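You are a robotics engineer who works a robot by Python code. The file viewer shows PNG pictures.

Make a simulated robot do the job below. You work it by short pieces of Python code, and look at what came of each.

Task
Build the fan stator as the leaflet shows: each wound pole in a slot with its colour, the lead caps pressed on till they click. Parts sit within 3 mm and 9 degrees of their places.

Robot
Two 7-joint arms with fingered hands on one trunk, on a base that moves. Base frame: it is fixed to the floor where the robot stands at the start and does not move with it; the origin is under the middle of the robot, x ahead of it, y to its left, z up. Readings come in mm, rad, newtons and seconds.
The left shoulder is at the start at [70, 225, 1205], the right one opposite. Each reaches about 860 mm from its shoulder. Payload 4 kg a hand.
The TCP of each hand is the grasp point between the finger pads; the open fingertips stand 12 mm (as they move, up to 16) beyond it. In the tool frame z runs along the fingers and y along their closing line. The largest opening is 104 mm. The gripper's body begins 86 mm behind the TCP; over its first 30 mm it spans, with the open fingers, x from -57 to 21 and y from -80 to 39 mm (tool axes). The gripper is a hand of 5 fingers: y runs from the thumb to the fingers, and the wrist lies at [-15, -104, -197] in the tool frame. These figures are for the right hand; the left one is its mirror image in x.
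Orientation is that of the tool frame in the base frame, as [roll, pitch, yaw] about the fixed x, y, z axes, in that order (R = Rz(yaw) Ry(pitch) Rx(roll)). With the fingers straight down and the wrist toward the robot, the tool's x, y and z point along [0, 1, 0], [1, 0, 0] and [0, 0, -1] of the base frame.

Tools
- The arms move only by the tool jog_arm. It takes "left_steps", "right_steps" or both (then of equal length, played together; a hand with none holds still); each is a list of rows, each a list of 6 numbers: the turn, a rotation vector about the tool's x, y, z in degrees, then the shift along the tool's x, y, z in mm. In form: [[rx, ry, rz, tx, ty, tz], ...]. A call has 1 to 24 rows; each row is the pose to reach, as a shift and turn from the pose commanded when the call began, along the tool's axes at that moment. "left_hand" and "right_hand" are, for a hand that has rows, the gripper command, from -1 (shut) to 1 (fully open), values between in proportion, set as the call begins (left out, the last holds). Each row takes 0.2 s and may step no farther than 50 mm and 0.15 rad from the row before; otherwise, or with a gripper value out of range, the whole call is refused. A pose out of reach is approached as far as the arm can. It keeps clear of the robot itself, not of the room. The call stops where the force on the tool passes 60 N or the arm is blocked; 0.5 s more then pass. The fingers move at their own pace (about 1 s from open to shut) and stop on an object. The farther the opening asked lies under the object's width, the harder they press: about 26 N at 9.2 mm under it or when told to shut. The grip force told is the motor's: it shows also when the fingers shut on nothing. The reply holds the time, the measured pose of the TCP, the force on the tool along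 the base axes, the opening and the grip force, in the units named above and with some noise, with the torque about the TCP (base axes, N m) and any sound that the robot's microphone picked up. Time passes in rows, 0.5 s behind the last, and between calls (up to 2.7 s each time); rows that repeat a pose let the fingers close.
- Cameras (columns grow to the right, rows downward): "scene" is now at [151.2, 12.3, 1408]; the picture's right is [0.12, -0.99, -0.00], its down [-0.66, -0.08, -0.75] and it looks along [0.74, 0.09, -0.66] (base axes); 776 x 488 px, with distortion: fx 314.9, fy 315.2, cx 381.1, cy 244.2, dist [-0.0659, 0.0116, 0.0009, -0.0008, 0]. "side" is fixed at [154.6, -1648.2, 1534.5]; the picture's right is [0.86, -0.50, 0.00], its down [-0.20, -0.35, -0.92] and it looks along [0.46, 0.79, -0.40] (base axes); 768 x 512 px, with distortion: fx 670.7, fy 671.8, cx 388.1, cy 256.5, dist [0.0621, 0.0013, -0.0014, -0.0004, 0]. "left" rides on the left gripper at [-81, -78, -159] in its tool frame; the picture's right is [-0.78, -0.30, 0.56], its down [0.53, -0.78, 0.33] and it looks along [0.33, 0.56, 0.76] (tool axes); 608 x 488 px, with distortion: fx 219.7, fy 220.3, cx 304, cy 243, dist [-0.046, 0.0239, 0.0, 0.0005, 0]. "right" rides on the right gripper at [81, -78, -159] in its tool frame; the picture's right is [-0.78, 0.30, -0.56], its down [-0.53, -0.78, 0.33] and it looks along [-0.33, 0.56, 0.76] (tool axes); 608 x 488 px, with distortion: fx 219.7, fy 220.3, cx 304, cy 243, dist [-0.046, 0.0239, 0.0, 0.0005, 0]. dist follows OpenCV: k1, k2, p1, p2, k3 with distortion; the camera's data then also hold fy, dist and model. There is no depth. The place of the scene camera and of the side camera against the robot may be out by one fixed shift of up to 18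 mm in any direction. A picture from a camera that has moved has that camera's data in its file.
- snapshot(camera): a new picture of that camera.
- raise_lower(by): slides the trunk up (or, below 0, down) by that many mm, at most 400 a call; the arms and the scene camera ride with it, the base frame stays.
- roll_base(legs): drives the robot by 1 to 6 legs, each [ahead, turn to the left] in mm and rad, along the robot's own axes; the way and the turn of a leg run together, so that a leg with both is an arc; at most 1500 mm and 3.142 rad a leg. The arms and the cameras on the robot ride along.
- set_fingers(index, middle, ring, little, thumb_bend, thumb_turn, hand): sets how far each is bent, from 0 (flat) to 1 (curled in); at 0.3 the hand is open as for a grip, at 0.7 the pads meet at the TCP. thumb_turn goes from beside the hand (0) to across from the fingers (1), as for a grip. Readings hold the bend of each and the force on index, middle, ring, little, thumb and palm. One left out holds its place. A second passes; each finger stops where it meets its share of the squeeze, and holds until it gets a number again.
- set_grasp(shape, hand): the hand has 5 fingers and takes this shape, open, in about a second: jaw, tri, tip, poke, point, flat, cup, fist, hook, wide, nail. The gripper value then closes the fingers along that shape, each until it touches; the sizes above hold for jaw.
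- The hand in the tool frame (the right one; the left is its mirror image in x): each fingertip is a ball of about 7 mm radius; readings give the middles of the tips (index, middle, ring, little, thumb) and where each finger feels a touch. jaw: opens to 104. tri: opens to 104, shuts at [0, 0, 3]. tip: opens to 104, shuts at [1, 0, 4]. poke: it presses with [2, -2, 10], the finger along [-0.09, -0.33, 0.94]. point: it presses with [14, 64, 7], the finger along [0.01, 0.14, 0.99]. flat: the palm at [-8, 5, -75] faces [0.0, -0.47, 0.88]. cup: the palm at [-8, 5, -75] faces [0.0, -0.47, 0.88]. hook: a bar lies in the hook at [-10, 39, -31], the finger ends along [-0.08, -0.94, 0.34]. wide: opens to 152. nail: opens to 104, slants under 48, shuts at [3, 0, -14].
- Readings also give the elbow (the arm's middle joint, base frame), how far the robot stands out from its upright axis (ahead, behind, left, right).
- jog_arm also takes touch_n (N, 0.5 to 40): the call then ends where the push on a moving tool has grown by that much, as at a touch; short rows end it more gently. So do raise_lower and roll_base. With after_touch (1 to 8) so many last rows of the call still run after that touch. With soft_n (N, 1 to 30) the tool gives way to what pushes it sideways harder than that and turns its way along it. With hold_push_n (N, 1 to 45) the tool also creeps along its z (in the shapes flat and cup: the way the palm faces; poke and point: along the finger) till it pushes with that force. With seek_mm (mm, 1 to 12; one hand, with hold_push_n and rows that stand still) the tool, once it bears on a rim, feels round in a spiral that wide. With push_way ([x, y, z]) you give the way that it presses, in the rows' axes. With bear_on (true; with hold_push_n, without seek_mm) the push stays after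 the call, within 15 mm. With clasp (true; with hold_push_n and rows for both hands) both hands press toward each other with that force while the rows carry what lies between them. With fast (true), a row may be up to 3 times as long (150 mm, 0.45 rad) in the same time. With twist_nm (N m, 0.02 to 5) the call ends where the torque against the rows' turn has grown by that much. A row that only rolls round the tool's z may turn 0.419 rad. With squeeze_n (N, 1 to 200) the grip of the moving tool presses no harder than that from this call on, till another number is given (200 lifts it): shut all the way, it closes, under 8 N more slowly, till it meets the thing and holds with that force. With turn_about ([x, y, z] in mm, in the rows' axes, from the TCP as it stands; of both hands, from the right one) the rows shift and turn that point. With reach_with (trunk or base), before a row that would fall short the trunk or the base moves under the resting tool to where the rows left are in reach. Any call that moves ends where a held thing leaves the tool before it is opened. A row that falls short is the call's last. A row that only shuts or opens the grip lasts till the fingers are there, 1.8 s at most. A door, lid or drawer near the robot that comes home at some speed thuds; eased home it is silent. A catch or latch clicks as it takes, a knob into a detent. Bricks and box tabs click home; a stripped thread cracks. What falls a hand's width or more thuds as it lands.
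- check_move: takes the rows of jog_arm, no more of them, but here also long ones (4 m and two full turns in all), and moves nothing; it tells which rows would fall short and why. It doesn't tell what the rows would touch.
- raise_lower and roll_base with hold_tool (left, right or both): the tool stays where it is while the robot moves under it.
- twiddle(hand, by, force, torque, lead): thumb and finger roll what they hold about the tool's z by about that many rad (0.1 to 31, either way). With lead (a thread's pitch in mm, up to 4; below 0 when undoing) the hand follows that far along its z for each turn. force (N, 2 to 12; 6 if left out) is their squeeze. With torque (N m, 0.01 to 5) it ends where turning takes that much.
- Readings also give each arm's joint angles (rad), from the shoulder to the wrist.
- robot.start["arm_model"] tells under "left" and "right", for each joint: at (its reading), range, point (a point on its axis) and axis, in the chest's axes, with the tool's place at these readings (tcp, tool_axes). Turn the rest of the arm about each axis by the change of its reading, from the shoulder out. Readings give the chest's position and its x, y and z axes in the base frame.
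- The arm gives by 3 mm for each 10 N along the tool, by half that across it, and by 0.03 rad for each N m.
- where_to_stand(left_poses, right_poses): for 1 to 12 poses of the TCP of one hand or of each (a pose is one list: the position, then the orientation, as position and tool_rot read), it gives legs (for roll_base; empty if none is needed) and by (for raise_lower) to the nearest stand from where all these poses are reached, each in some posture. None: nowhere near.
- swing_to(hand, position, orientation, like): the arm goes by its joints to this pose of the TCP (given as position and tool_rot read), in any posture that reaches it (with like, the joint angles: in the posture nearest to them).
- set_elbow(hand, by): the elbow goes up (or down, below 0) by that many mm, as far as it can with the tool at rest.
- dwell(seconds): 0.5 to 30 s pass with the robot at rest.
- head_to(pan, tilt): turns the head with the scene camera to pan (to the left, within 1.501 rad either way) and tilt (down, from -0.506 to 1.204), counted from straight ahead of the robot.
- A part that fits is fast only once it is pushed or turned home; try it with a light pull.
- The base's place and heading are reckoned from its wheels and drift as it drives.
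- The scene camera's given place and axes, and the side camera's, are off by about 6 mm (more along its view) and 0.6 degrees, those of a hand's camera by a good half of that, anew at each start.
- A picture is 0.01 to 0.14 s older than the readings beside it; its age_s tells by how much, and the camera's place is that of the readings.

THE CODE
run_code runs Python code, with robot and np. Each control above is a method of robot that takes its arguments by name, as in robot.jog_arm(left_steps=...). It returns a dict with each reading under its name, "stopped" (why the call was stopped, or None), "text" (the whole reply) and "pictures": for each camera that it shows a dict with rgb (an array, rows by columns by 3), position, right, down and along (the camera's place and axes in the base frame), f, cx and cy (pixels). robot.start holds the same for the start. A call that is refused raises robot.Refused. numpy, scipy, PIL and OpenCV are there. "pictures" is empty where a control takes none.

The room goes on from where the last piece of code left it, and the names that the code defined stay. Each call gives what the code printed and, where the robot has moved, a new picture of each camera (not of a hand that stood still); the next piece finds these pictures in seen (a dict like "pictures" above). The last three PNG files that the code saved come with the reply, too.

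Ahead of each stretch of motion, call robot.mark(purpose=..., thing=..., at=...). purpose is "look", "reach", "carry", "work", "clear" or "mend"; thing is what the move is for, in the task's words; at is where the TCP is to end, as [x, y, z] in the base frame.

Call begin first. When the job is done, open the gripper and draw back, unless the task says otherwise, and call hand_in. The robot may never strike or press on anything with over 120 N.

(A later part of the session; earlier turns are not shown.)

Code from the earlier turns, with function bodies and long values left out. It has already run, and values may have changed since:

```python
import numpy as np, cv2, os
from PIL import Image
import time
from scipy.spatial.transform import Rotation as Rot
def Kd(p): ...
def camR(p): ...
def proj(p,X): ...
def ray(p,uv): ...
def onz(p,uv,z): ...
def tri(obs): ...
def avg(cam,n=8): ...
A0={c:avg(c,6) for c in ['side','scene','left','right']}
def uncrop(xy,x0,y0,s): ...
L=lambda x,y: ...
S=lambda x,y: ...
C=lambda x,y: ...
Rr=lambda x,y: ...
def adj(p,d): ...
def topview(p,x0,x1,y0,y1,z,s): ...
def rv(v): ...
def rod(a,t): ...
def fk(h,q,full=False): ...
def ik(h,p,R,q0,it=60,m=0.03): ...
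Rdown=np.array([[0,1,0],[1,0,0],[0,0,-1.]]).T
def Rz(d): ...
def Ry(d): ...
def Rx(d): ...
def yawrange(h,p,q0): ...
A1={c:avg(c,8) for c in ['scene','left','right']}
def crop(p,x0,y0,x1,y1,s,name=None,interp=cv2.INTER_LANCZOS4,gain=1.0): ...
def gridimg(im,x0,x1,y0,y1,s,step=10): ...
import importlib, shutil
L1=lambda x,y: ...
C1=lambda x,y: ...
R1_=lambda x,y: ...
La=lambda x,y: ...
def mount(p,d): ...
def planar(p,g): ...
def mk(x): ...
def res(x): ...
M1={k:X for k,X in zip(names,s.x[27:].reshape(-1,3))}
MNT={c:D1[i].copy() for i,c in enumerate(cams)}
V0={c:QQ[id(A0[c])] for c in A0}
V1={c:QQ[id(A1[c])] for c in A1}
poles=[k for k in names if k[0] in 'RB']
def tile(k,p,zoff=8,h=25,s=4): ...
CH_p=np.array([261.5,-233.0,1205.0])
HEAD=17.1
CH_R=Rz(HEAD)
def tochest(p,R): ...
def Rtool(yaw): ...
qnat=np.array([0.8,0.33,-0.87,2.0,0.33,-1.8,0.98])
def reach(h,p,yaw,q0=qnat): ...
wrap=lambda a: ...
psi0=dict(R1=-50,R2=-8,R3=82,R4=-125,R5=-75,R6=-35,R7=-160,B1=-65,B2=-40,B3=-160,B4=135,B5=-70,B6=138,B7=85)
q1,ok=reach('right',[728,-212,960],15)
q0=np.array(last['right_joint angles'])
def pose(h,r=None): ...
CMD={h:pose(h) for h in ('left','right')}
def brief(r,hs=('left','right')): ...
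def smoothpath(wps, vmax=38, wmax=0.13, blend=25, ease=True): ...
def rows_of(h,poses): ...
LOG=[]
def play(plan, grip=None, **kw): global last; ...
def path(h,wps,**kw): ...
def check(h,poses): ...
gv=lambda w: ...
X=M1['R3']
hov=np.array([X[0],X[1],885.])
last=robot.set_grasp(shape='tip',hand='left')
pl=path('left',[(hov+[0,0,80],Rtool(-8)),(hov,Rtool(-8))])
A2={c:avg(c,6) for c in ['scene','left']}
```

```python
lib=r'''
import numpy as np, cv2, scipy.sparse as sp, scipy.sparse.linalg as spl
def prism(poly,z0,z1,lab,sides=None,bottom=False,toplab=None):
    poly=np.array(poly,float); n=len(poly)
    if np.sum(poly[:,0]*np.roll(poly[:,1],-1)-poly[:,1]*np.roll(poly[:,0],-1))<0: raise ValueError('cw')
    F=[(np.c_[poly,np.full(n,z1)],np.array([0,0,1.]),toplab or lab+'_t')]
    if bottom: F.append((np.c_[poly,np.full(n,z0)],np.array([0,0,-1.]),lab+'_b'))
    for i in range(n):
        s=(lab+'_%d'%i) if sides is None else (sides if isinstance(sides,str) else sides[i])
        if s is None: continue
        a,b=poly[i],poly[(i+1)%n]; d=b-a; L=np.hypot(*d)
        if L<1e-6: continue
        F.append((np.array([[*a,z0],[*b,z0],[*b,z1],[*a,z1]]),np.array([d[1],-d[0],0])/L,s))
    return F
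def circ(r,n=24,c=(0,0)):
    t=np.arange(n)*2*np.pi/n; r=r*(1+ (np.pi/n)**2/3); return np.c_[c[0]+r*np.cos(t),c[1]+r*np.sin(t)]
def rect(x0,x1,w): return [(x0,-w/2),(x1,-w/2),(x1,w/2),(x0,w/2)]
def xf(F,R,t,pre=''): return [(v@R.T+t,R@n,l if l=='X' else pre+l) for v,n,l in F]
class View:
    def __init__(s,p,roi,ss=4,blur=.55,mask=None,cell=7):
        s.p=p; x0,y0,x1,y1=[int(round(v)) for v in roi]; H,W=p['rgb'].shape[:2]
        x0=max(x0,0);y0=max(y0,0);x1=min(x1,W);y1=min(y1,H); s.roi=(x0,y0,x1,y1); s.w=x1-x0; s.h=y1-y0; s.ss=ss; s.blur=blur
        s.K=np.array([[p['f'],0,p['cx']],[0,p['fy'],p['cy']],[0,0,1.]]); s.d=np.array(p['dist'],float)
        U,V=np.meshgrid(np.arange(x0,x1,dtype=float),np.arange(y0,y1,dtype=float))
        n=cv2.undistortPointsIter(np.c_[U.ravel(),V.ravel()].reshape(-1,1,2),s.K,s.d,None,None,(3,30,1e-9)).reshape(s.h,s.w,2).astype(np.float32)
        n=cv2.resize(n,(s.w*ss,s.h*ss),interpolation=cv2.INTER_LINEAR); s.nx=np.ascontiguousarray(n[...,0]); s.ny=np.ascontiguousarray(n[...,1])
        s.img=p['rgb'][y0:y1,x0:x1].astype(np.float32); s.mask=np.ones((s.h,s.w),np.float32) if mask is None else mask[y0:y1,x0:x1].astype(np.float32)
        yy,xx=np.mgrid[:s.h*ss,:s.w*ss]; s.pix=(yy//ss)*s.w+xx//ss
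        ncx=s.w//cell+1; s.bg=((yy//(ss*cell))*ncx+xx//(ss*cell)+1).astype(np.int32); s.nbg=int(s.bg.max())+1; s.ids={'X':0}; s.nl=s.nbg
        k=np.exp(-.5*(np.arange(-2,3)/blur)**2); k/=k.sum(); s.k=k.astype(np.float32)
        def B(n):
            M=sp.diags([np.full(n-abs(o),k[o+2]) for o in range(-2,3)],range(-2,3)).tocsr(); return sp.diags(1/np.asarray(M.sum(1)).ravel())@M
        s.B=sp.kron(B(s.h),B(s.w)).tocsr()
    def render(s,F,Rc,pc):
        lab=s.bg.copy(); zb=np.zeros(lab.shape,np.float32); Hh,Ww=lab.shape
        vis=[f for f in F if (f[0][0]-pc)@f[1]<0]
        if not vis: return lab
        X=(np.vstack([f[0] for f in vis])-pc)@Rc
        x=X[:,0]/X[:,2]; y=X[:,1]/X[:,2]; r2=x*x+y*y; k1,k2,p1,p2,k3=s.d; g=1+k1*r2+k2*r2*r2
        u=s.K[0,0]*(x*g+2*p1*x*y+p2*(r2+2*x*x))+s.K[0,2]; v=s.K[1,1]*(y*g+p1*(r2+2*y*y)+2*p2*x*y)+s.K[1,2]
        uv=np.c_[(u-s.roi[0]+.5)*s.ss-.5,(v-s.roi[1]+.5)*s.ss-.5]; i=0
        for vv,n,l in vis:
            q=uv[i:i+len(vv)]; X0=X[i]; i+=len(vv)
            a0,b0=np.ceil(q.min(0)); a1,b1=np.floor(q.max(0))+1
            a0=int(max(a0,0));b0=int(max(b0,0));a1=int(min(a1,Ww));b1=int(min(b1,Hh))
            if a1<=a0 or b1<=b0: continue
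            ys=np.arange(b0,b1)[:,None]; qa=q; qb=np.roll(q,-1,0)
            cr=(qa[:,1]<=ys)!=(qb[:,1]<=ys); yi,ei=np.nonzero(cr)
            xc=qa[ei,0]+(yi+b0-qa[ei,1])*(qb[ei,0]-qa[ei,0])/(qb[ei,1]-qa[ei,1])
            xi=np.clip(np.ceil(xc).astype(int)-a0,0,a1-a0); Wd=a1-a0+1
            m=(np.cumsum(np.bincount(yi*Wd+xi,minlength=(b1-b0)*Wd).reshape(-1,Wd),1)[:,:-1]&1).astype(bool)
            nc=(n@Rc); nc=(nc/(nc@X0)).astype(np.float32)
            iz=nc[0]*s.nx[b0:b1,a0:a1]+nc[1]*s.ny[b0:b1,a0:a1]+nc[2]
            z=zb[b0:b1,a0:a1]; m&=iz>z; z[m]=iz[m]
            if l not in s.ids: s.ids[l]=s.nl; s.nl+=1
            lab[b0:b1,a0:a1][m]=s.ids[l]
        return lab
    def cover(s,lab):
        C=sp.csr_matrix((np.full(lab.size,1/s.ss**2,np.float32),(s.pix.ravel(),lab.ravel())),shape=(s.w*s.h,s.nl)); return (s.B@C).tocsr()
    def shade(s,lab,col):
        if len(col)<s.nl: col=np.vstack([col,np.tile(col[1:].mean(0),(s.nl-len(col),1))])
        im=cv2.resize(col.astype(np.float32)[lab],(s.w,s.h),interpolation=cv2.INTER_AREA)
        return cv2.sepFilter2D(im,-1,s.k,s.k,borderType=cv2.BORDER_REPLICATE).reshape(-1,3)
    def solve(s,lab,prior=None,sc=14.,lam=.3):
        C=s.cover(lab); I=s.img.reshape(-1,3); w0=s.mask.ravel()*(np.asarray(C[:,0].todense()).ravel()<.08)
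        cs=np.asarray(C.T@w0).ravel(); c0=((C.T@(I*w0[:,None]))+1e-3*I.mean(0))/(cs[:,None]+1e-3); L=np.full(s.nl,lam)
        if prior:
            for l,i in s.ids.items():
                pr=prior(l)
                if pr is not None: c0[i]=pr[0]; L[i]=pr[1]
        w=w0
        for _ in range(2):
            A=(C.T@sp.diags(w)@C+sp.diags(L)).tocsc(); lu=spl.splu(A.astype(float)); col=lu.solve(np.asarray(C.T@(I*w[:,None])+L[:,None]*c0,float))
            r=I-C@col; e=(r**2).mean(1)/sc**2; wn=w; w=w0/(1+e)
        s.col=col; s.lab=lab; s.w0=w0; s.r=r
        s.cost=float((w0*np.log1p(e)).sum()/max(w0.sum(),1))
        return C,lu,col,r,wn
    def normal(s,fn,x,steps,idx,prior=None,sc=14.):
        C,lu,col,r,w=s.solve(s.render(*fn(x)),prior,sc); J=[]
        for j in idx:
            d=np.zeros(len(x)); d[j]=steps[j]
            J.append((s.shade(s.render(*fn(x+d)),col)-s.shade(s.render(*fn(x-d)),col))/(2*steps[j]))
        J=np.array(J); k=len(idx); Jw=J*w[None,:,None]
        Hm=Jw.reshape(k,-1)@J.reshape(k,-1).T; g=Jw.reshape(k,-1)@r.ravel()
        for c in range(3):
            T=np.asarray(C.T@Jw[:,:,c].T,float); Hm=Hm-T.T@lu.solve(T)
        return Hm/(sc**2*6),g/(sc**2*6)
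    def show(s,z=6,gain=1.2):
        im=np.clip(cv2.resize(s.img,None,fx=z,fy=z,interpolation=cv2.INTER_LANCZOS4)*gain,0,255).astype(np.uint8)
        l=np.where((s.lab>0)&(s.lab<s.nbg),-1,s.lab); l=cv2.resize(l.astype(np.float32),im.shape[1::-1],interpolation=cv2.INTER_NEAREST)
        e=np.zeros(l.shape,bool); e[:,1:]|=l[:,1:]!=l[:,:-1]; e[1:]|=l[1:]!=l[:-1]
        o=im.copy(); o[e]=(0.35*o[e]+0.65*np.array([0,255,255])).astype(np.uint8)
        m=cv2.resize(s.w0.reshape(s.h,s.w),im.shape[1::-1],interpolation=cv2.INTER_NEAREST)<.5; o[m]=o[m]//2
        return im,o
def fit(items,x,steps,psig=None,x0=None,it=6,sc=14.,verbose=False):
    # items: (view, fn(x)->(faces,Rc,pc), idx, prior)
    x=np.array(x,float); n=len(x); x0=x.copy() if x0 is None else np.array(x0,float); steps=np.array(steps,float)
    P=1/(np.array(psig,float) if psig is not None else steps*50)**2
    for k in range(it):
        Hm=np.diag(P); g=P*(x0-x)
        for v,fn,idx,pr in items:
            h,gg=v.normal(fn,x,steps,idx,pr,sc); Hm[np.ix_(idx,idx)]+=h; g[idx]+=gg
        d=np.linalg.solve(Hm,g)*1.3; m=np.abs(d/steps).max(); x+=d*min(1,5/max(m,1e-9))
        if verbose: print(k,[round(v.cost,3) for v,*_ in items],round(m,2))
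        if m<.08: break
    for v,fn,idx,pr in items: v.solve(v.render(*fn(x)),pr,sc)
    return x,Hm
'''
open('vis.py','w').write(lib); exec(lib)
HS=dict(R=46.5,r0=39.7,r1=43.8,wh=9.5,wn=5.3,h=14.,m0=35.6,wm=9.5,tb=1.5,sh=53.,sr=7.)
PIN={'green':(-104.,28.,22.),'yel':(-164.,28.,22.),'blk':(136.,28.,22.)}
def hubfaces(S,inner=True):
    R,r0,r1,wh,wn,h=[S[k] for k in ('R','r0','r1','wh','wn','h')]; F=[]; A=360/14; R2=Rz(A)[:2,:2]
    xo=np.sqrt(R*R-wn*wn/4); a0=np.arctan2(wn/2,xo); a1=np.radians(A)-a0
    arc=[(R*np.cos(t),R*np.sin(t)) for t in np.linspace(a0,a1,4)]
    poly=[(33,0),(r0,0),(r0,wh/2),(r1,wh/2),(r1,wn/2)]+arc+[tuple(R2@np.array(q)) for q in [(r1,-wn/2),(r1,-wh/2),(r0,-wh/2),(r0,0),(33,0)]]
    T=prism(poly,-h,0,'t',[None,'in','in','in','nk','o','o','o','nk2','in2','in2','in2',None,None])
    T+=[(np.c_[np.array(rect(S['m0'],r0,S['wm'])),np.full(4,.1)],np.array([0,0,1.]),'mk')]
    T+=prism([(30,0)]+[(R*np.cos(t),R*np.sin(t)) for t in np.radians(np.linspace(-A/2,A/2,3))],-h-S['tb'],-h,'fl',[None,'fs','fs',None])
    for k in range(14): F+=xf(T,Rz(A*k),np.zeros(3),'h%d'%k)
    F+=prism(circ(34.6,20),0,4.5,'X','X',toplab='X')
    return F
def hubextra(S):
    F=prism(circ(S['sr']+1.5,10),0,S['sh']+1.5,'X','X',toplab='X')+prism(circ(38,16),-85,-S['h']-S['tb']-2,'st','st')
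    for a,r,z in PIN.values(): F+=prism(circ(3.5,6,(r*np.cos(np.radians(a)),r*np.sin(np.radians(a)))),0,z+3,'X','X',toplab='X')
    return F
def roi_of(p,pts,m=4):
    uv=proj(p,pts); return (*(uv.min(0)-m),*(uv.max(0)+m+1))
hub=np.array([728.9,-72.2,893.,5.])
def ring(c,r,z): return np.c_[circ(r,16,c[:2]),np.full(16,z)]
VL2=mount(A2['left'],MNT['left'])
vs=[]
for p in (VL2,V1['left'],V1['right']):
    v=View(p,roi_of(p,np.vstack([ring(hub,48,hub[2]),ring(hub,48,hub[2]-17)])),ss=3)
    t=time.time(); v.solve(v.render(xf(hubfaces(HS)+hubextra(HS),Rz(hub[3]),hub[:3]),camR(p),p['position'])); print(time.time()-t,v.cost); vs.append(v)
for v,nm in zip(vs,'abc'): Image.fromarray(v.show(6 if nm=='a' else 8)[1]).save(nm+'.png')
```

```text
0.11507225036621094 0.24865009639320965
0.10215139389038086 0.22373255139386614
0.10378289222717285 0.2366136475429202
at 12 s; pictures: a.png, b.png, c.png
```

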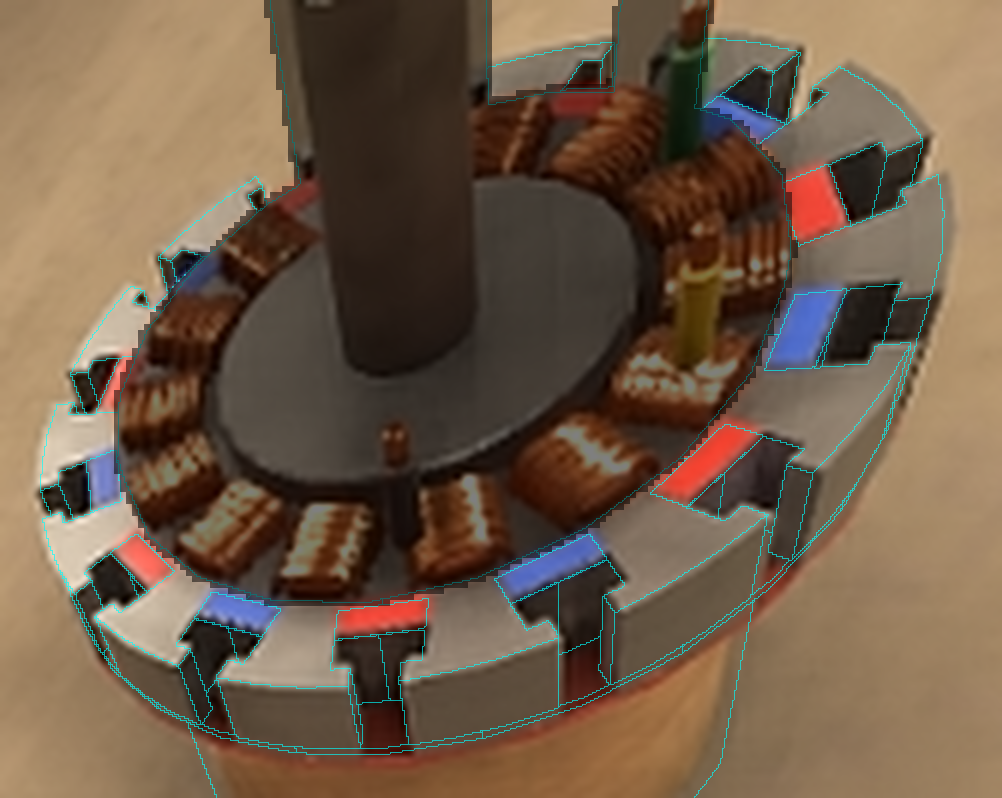

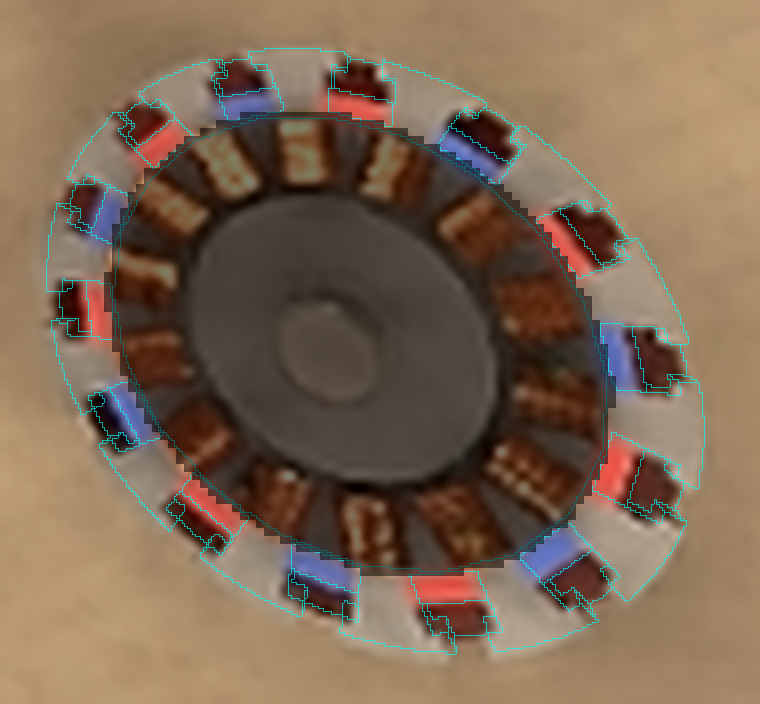

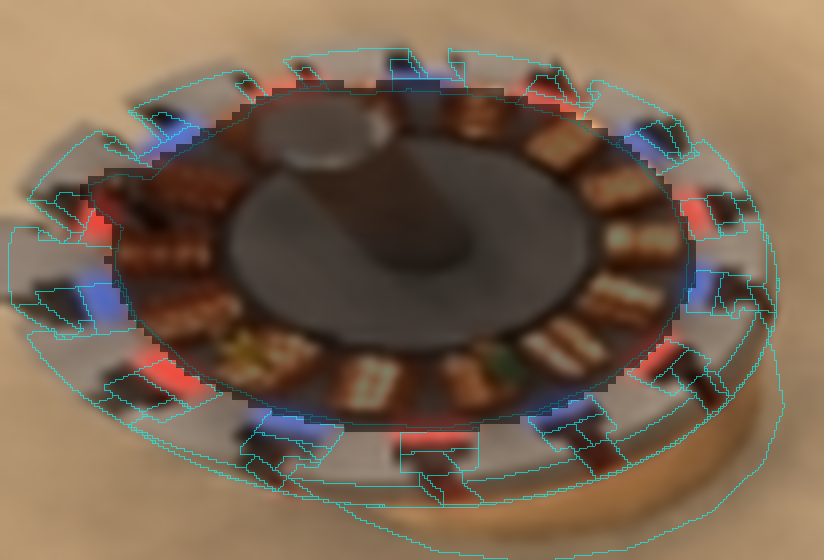

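```python
def hubextra(S):
    F=prism(circ(S['sr']+1.5,10),0,S['sh']+1.5,'X','X',toplab='X')+prism(circ(36,16),-80,-S['h']-S['tb']-2,'st','st')
    for a,r,z in PIN.values(): F+=prism(circ(3.5,6,(r*np.cos(np.radians(a)),r*np.sin(np.radians(a)))),0,z+3,'X','X',toplab='X')
    return F
keys=['r0','r1','wh','wn','h','m0','wm','tb']
views=[VL2,V1['left'],V0['left']]
nk=len(keys)
def mkfn(i,p):
    def fn(x):
        S=dict(HS); S.update(zip(keys,x[:nk])); o=x[nk+6*i:nk+6*i+6]
        return xf(hubfaces(S)+hubextra(S),rv(np.radians([o[4],o[5],0]))@Rz(o[3]),o[:3]),camR(p),p['position']
    return fn
vs=[View(p,roi_of(p,np.vstack([ring(hub,48,hub[2]),ring(hub,48,hub[2]-17)])),ss=4) for p in views]
x=np.r_[[HS[k] for k in keys],np.tile(np.r_[hub,0,0],3)]
steps=np.r_[np.full(nk,.25),np.tile([.25,.25,.3,.3,.4,.4],3)]
ps=np.r_[np.full(nk,2.),np.tile([10,10,10,5,.3,.3],3)]
t=time.time()
x,Hm=fit([(v,mkfn(i,v.p),list(range(nk))+list(range(nk+6*i,nk+6*i+6)),None) for i,v in enumerate(vs)],x,steps,ps,it=8,verbose=True)
print(time.time()-t); print(dict(zip(keys,x[:nk].round(2)))); print(x[nk:].reshape(3,6).round(2))
HS.update(zip(keys,x[:nk])); xh=x.copy()
Image.fromarray(vs[0].show(6)[1]).save('a.png')
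```

```text
0 [0.245, 0.223, 0.231] 6.93
1 [0.204, 0.147, 0.221] 6.66
2 [0.178, 0.125, 0.213] 4.18
3 [0.16, 0.123, 0.208] 3.31
4 [0.155, 0.121, 0.202] 2.34
5 [0.155, 0.12, 0.197] 1.4
6 [0.155, 0.12, 0.197] 0.76
7 [0.155, 0.12, 0.195] 0.46
34.27424216270447
{'r0': np.float64(38.92), 'r1': np.float64(42.96), 'wh': np.float64(9.61), 'wn': np.float64(5.41), 'h': np.float64(15.47), 'm0': np.float64(34.92), 'wm': np.float64(9.42), 'tb': np.float64(2.5)}
[[ 7.2723e+02 -7.1100e+01  8.9521e+02  5.2400e+00  3.6000e-01 -1.0000e-02]
 [ 7.2876e+02 -7.1430e+01  8.9888e+02  5.0900e+00  1.9000e-01 -0.0000e+00]
 [ 7.2634e+02 -7.1480e+01  8.9783e+02  5.1400e+00  1.6000e-01 -2.7000e-01]]
at 12 s; pictures: a.png
```

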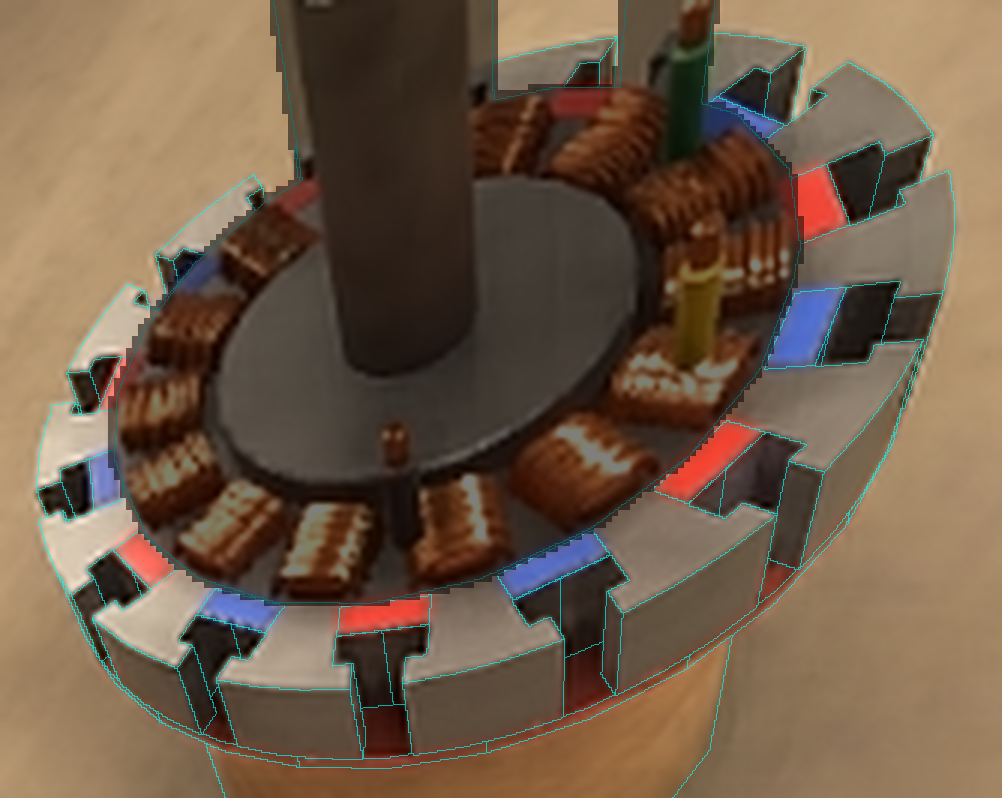

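```python
PS=dict(t0=-15.6,t1=-12.,wh=8.,wn=4.,hc=14.,f0=-7.3,f1=7.3,tf=1.6,W=19.,H=25.,Ww=17.5,Hw=23.5,s0=9.5,s1=14.5,s2=13.,Ws=27.,cap=1.3,ws=13.,ts=1.0)
def rrect_x(x0,x1,W,H,c,lab):
    # prism along u with a chamfered rectangle (W wide, H high) as section
    pl=[(-W/2+c,-H/2),(W/2-c,-H/2),(W/2,-H/2+c),(W/2,H/2-c),(W/2-c,H/2),(-W/2+c,H/2),(-W/2,H/2-c),(-W/2,-H/2+c)]
    return xf(prism(pl,x0,x1,lab,bottom=True),np.array([[0,0,1.],[1,0,0],[0,1,0]]),np.zeros(3))
def polefaces(S):
    g=lambda k:S[k]; hc=g('hc'); f0,f1,tf=g('f0'),g('f1'),g('tf'); mid=(f0+f1)/2; sh=f0-g('ts')
    T=[(g('t0'),-g('wh')/2),(g('t1'),-g('wh')/2),(g('t1'),-g('wn')/2),(sh,-g('wn')/2),(sh,-g('ws')/2),(f0,-g('ws')/2),(f0,g('ws')/2),(sh,g('ws')/2),(sh,g('wn')/2),(g('t1'),g('wn')/2),(g('t1'),g('wh')/2),(g('t0'),g('wh')/2)]
    F=prism(T,-hc/2,hc/2,'g',['gm','gp','gm','gi','gm',None,'gn','gi','gn','gp','gn','gi0'])
    for i,(a,b) in enumerate([(f0,f0+tf),(mid-tf/2,mid+tf/2),(f1-tf,f1)]): F+=rrect_x(a,b,g('W'),g('H'),.8,'c%d'%i)
    F+=rrect_x(f0+tf,f1-tf,g('Ww'),g('Hw'),2.,'w')
    Ws=g('Ws'); ys=np.linspace(-1,1,5)
    shoe=[(f1,-5),(g('s0'),-Ws/2+.5)]+[(g('s1')-(g('s1')-g('s2'))*y*y,y*Ws/2) for y in ys]+[(g('s0'),Ws/2-.5),(f1,5)]
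    shoe[0]=(f1,-7);shoe[-1]=(f1,7)
    F+=prism(shoe,-hc/2,hc/2,'gs')+prism(shoe,hc/2,hc/2+g('cap'),'cs')+prism(shoe,-hc/2-g('cap'),-hc/2,'cb')
    return F
def poleprior(col):
    c=np.array([170,35,28.]) if col=='R' else np.array([40,55,140.])
    def pr(l):
        if l[0]=='g': return (np.array([120,113,103.]) if l.endswith('_t') else np.array([62,54,45.])),.6
        if l[0]=='c': return c*(1.15 if l in('cs_t',) or l.endswith('_4') else .7),.6
        if l[0]=='w': return np.array([150,65,25.]),.4
    return pr
def poleroi(p,X): return roi_of(p,np.vstack([ring(X,19,X[2]+12),ring(X,19,X[2]-13)]),3)
X3=np.array([635,81.5,827.5])
obs=[(VL2,X3,85),(VL2,M1['R1'],-50),(V1['left'],M1['R5'],-75),(V0['left'],M1['R5'],-75),(V1['left'],M1['R6'],-35),(V0['left'],M1['R7'],-160)]
pv=[View(p,poleroi(p,X),ss=5,cell=5) for p,X,a in obs]; po=[]
for v,(p,X,a) in zip(pv,obs):
    Fp=polefaces(PS)
    fn=lambda x,p=p:(xf(Fp,Rz(x[3]),x[:3]),camR(p),p['position'])
    o,_=fit([(v,fn,[0,1,2,3],poleprior('R'))],np.r_[X,a],[.3,.3,.3,1.],[10,10,.3,30],it=10,sc=20); po.append(o); print(o.round(2),v.cost)
def sheet(vs,z=8,n=4,name='b.png',both=True):
    ims=[]
    for v in vs:
        a,b=v.show(z); s=340/max(a.shape[:2]); T=[]
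        for q in ((a,b) if both else (b,)):
            q=cv2.resize(q,None,fx=s,fy=s,interpolation=cv2.INTER_AREA); c=np.zeros((342,342,3),np.uint8); c[:q.shape[0],:q.shape[1]]=q; T.append(c)
        ims+=T
    while len(ims)%n: ims.append(np.zeros_like(ims[0]))
    Image.fromarray(np.vstack([np.hstack(ims[i:i+n]) for i in range(0,len(ims),n)])).save(name)
sheet(pv)
```

```text
[636.55  82.94 827.54  82.54] 0.12677324925236585
[636.38 170.6  827.5  -48.14] 0.13791409234923782
[ 728.78 -213.38  827.52  -76.14] 0.16321353397041288
[ 726.84 -209.66  827.48  -74.86] 0.0927508969537047
[ 984.3  -214.63  827.34  -39.39] 0.07053549828739439
[ 951.29 -379.31  827.47 -151.01] 0.12626460349730073
at 12 s; pictures: b.png
```

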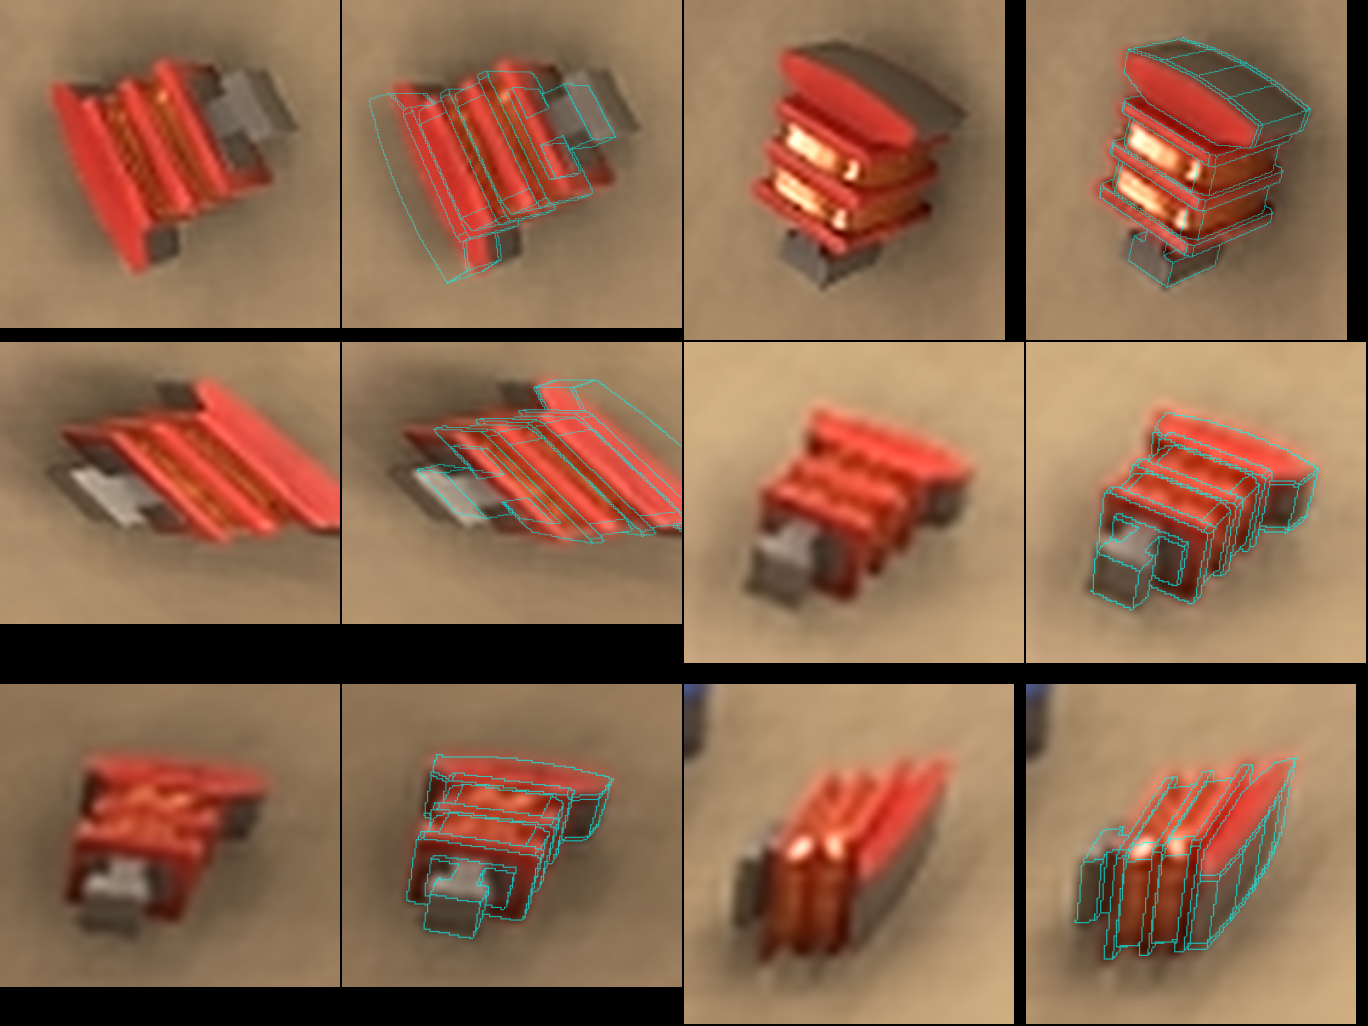

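```python
def poleprior(col):
    c=np.array([170,35,28.]) if col=='R' else np.array([40,55,140.])
    def pr(l):
        if l[0]=='g': return (np.array([120,113,103.]) if l.endswith('_t') else np.array([62,54,45.])),1.5
        if l=='cs_t': return c*1.2,3.
        if l[0]=='c': return c*(1.15 if l.endswith('_4') else .7),1.
        if l[0]=='w': return np.array([150,65,25.]),.6
    return pr
for i in (0,2):
    o=po[i].copy(); o[:2]-=2.8*np.array([np.cos(np.radians(o[3])),np.sin(np.radians(o[3]))]); p=pv[i].p
    fn=lambda x,p=p:(xf(Fp,Rz(x[3]),x[:3]),camR(p),p['position'])
    po[i],_=fit([(pv[i],fn,[0,1,2,3],poleprior('R'))],o,[.3,.3,.3,1.],[10,10,.3,30],it=10,sc=20); print(po[i].round(2),pv[i].cost)
pk=[k for k in PS if k not in('f1',)]; nk=len(pk)
def mkfn(i,p):
    def fn(x):
        S=dict(PS); S.update(zip(pk,x[:nk])); S['f1']=-S['f0']; o=x[nk+4*i:nk+4*i+4]
        return xf(polefaces(S),Rz(o[3]),o[:3]),camR(p),p['position']
    return fn
x=np.r_[[PS[k] for k in pk],np.ravel(po)]
t=time.time()
x,Hm=fit([(v,mkfn(i,v.p),list(range(nk))+list(range(nk+4*i,nk+4*i+4)),poleprior('R')) for i,v in enumerate(pv)],x,np.r_[np.full(nk,.25),np.tile([.25,.25,.25,1],6)],np.r_[np.full(nk,2.),np.tile([10,10,.3,20],6)],it=14,sc=18,verbose=True)
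print(time.time()-t,{k:round(float(v),2) for k,v in zip(pk,x[:nk])}); print(x[nk:].reshape(-1,4).round(2))
PS.update(zip(pk,x[:nk])); PS['f1']=-PS['f0']; po=x[nk:].reshape(-1,4)
sheet(pv)
```

```text
[635.99  78.92 827.48  83.33] 0.06317057136548132
[ 728.5  -209.24  827.52  -74.13] 0.0968777092826354
0 [0.076, 0.16, 0.115, 0.115, 0.087, 0.156] 5.4
1 [0.066, 0.137, 0.1, 0.1, 0.075, 0.15] 2.27
2 [0.066, 0.134, 0.096, 0.097, 0.074, 0.149] 1.88
3 [0.066, 0.133, 0.096, 0.095, 0.073, 0.149] 1.08
4 [0.066, 0.132, 0.097, 0.096, 0.073, 0.15] 0.73
5 [0.067, 0.132, 0.096, 0.097, 0.073, 0.151] 4.2
6 [0.067, 0.135, 0.096, 0.096, 0.072, 0.151] 2.34
7 [0.066, 0.133, 0.096, 0.096, 0.073, 0.15] 1.03
8 [0.067, 0.132, 0.097, 0.096, 0.073, 0.149] 0.77
9 [0.067, 0.132, 0.096, 0.095, 0.073, 0.15] 0.74
10 [0.067, 0.132, 0.099, 0.096, 0.073, 0.15] 4.19
11 [0.067, 0.136, 0.096, 0.095, 0.072, 0.151] 2.57
12 [0.066, 0.133, 0.096, 0.096, 0.073, 0.151] 0.48
13 [0.066, 0.133, 0.096, 0.096, 0.074, 0.151] 0.51
60.27453637123108 {'t0': -15.57, 't1': -11.73, 'wh': 9.4, 'wn': 4.35, 'hc': 15.36, 'f0': -7.53, 'tf': 2.39, 'W': 19.01, 'H': 25.56, 'Ww': 17.22, 'Hw': 22.71, 's0': 9.68, 's1': 14.12, 's2': 12.44, 'Ws': 27.51, 'cap': 0.24, 'ws': 14.22, 'ts': 0.32}
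[[ 635.96   78.96  827.46   83.15]
 [ 636.53  170.79  827.47  -48.21]
 [ 728.51 -209.25  827.36  -74.33]
 [ 726.9  -209.68  827.46  -75.2 ]
 [ 984.27 -214.56  827.36  -39.07]
 [ 950.93 -379.03  827.43 -150.68]]
at 12 s; pictures: b.png
```

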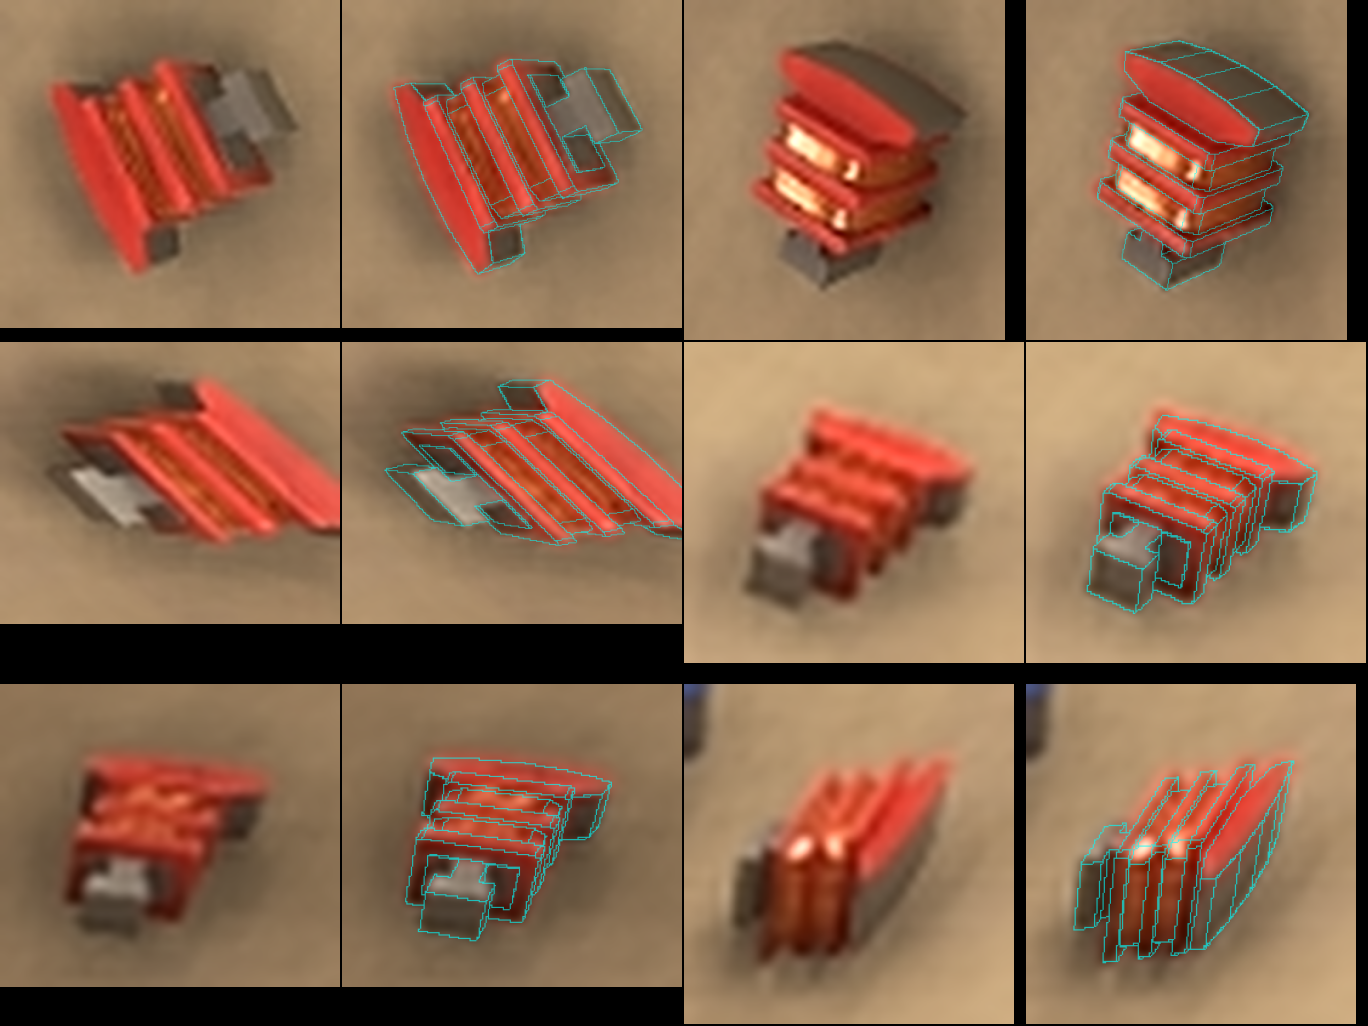

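```python
Fp=polefaces(PS)
o=po[0]; g=np.array([o[0],o[1],837.5]); yaw=o[3]-90
robot.mark(purpose='reach',thing='red wound pole',at=g.tolist())
play({'left':path('left',[(g+[0,0,32],Rtool(yaw)),(g,Rtool(yaw))],vmax=25,blend=12)},{'left':gv(34)}); brief(last,['left']); print(last['left_fingertips'])
A3=avg('left',4); crop(A3,240,225,370,345,8,'a.png',gain=1.3)
```

```text
left [636.5  78.1 850.5] yaw -7.1 z-axis [ 0.004  0.004 -1.   ] F [-1.4, 0.0, 25.7] T [0.02, 0.76, -0.01] w 35.1 g 0.0
  > left joints allow a turn about the tool's z of: [3.665, -1.222]
[[-0.3, 23.0, 3.9], [8.1, -4.0, -47.2], [24.8, -7.3, -54.9], [36.8, -7.9, -62.4], [0.1, -24.4, 2.4]]
at 13 s; pictures: scene, left, side, a.png
```

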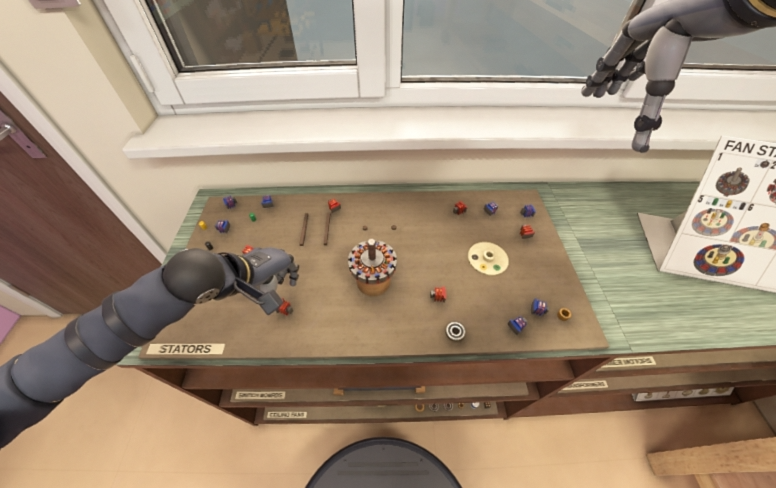

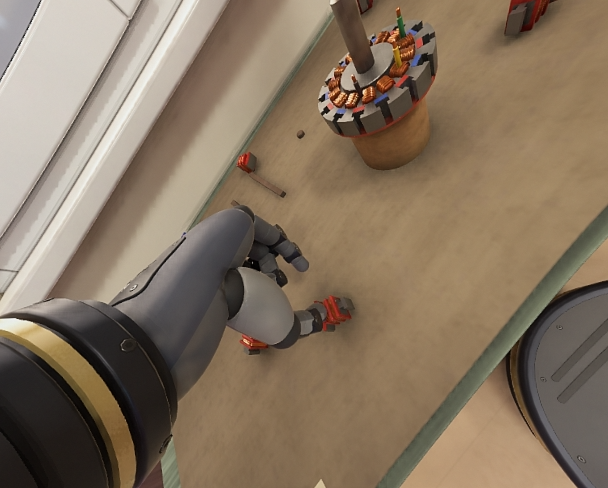

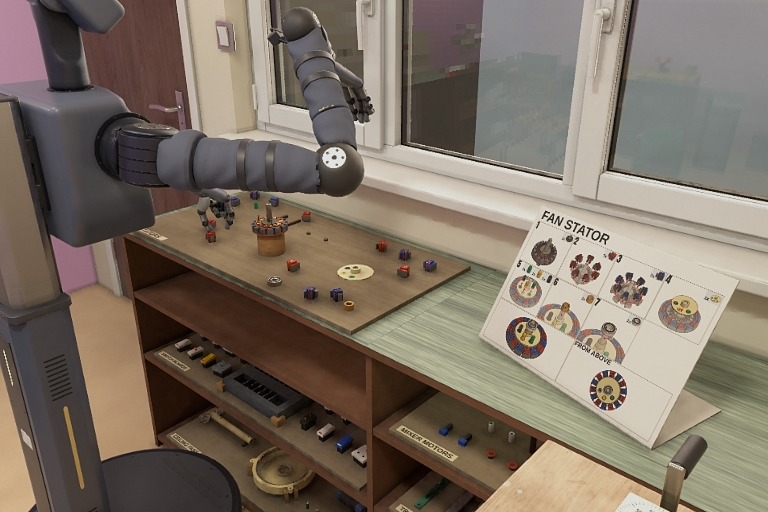

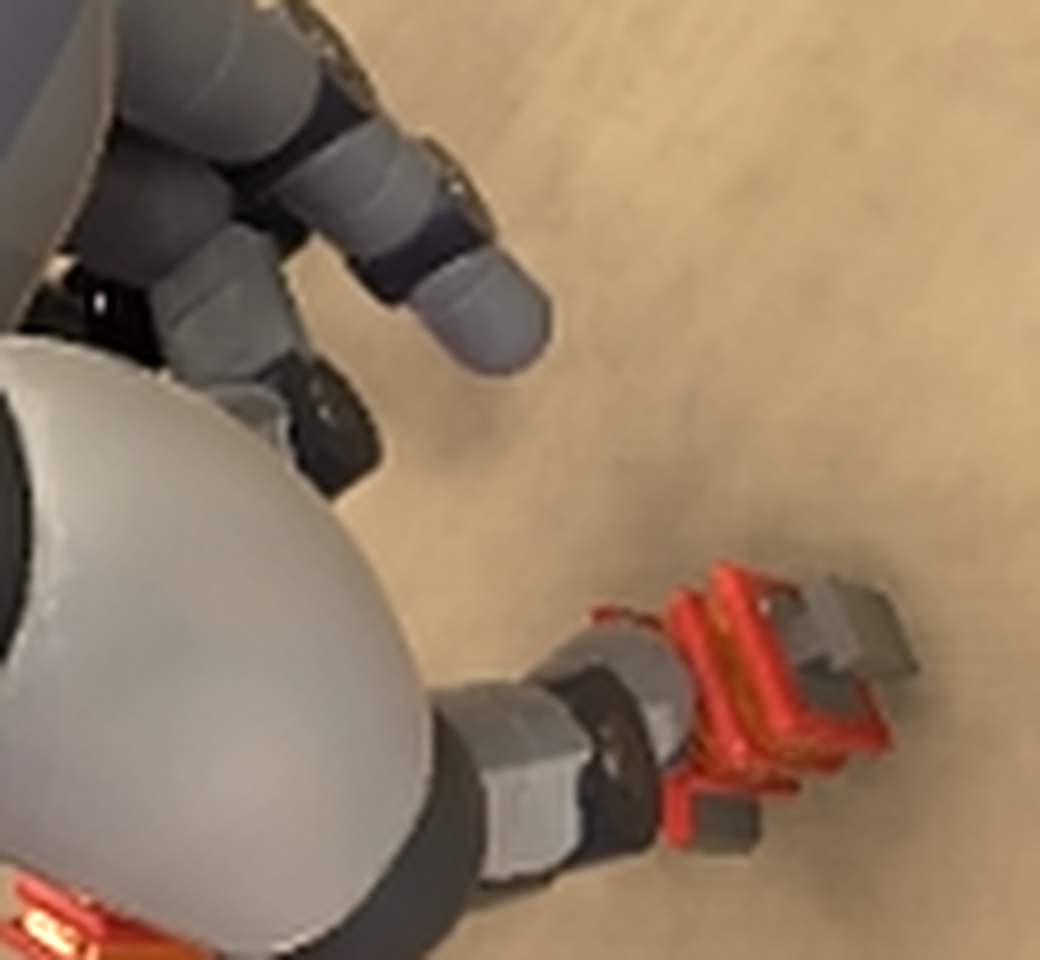

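```python
print(last['text'])
pp=smoothpath([(hov,Rtool(-8)),(g+[0,0,32],Rtool(yaw)),(g,Rtool(yaw))],vmax=25,blend=12)
print(np.array([p for p,R in pp]).round(1))
print(np.array([p for p,R in pl]).round(1))
sd=avg('side',3); sc=avg('scene',3)
Image.fromarray(np.vstack([np.hstack([crop(p,220,240,340,330,3.8) for p in (A1['scene'],A2['scene'],sc)]),np.hstack([crop(p,185,180,265,250,5.7) for p in (A0['side'],seen['side'],sd)])])).save('a.png')
print(os.listdir('pics'))
```

```text
time: 13.1
left_position: [636.5, 78.1, 850.5]
left_tool_rot: [3.138, -0.004, 1.447]
left_contact_force: [-1.4, 0.0, 25.7]
left_ft_torque: [0.02, 0.76, -0.01]
left_width: 35.1
left_grip_force: 0.0
left_shape: tip
left_bend: [0.57, 0.93, 0.95, 0.96, 0.56, 1.0]
left_finger forces: [0.0, 0.0, 0.0, 0.0, 26.6, 0.1]
left_fingertips: [[-0.3, 23.0, 3.9], [8.1, -4.0, -47.2], [24.8, -7.3, -54.9], [36.8, -7.9, -62.4], [0.1, -24.4, 2.4]]
left_touch: [-, -, -, -, [-3.5, -26.5, 11.8]]
left_joint angles: [0.38, 0.916, -0.731, 2.176, 0.616, -1.15, 0.539]
left_elbow: [275.2, 271.6, 1013.0]
right_position: [796.7, -356.5, 1207.8]
right_tool_rot: [3.14, -0.002, 1.87]
right_contact_force: [0.4, 0.3, -0.6]
right_ft_torque: [-0.05, -0.01, -0.01]
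right_width: 103.7
right_grip_force: 0.0
right_shape: jaw
right_bend: [0.3, 0.3, 0.3, 0.3, 0.3, 0.97]
right_finger forces: [0.2, 0.1, 0.1, 0.1, 0.1, 0.1]
right_fingertips: [[6.0, 58.5, 3.1], [-11.3, 58.9, 4.2], [-27.8, 59.9, -0.4], [-42.3, 57.2, -18.5], [-0.2, -59.7, 1.8]]
right_joint angles: [1.421, 0.967, -0.653, 2.042, -1.866, 1.941, -2.323]
right_elbow: [659.5, -625.9, 1193.2]
left joints allow a turn about the tool's z of: [3.665, -1.222]
trunk travel left (down, up): [-700.0, 240.0]
robot x, y, heading: [262.5, -235.0, 0.295]
stands out: [551.0, 270.0, 556.0, 571.0]
chest position: [258.8, -234.7, 1204.3]
chest axes: [[0.9558, 0.294, 0.0023], [-0.294, 0.9558, 0.0011], [-0.0019, -0.0017, 1.0]]
head pan, tilt: [0.0, 0.92]
[[683.4  88.3 881.6]
 [661.4  84.  876. ]
 [640.3  79.8 868.6]
 [636.   79.  846.7]
 [636.   79.  837.5]]
[[ 788.    21.6 1109. ]
 [ 770.4   34.9 1081.3]
 [ 752.8   48.3 1053.6]
 [ 735.2   61.6 1025.8]
 [ 717.6   74.9  998.1]
 [ 701.5   87.2  969.2]
 [ 696.5   90.9  934.6]
 [ 696.5   90.9  899.2]
 [ 696.5   90.9  885. ]]
['001_scene.png', '021_right.json', '014_left.png', '065_left.png', '001_right.png', '061_scene.json', '002_side.png', '057_scene.png', '077_side.json', '036_scene.png', '074_left.png', '068_left.json', '044_left.png', '080_scene.png', '076_side.png', '049_right.json', '063_scene.png', '069_left.png', '043_left.json', '047_right.json', '009_scene.png', '000_scene.png', '071_left.png', '057_side.png', '062_scene.png', '002_side.json', '013_scene.png', '003_side.png', '005_side.png', '031_scene.json', '010_scene.png', '000_left.json', '045_left.json', '076_side.json', '060_scene.png', '016_left.json', '011_scene.png', '072_left.png', '029_scene.png', '057_side.json', '001_right.json', '036_scene.json', '000_left.png', '009_scene.json',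 '074_left.json', '030_scene.json', '022_right.png', '037_scene.png', '004_side.json', '059_scene.png', '011_scene.json', '078_side.png', '060_scene.json', '075_left.png', '049_right.png', '029_right.json', '017_left.json', '075_right.json', '062_scene.json', '079_scene.png', '033_scene.png', '000_scene.json', '039_left.json', '065_left.json', '047_right.png', '015_left.png', '052_right.png', '043_left.png', '067_left.png', '029_side.json', '029_left.png', '023_right.png', '044_left.json', '004_side.png', '029_right.png', '005_side.json', '029_side.png', '053_right.png', '021_right.png', '006_side.json', '001_side.png', '059_scene.json', '001_side.json', '034_scene.png', '003_side.json', '075_side.json', '013_scene.json', '039_left.png', '018_left.png', '073_left.json', '051_right.json', '045_left.png', '072_left.json', '075_scene.json', '000_right.png', '040_left.png', '073_left.png', '068_left.png', '035_scene.json', '006_side.png', '077_side.png', '069_left.json', '017_left.png', '057_left.json', '020_right.json', '001_left.png', '078_side.json', '080_scene.json', '042_left.png', '041_left.json', '007_side.json', '050_right.json', '024_right.png', '046_right.png', '007_side.png', '079_scene.json', '029_left.json', '053_right.json', '001_left.json', '064_left.png', '018_left.json', '040_left.json', '030_scene.png', '037_scene.json', '026_side.png', '058_scene.json', '081_scene.png', '075_scene.png', '015_left.json', '032_scene.png', '048_right.png', '075_side.png', '058_scene.png', '066_left.json', '014_left.json', '075_right.png', '042_left.json', '081_scene.json', '064_left.json', '057_left.png', '025_right.json', '008_scene.png', '052_right.json', '019_left.json', '041_left.png', '023_right.json', '038_left.json', '029_scene.json', '066_left.png', '050_right.png', '075_left.json',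 '019_left.png', '071_left.json', '032_scene.json', '033_scene.json', '010_scene.json', '012_scene.png', '057_scene.json', '057_right.json', '000_side.json', '031_scene.png', '051_right.png', '057_right.png', '038_left.png', '024_right.json', '063_scene.json', '008_scene.json', '034_scene.json', '016_left.png', '048_right.json', '067_left.json', '022_right.json', '020_right.png', '026_side.json', '061_scene.png', '035_scene.png', '001_scene.json', '025_right.png', '046_right.json', '000_right.json', '000_side.png', '012_scene.json']
at 13 s; pictures: a.png
```

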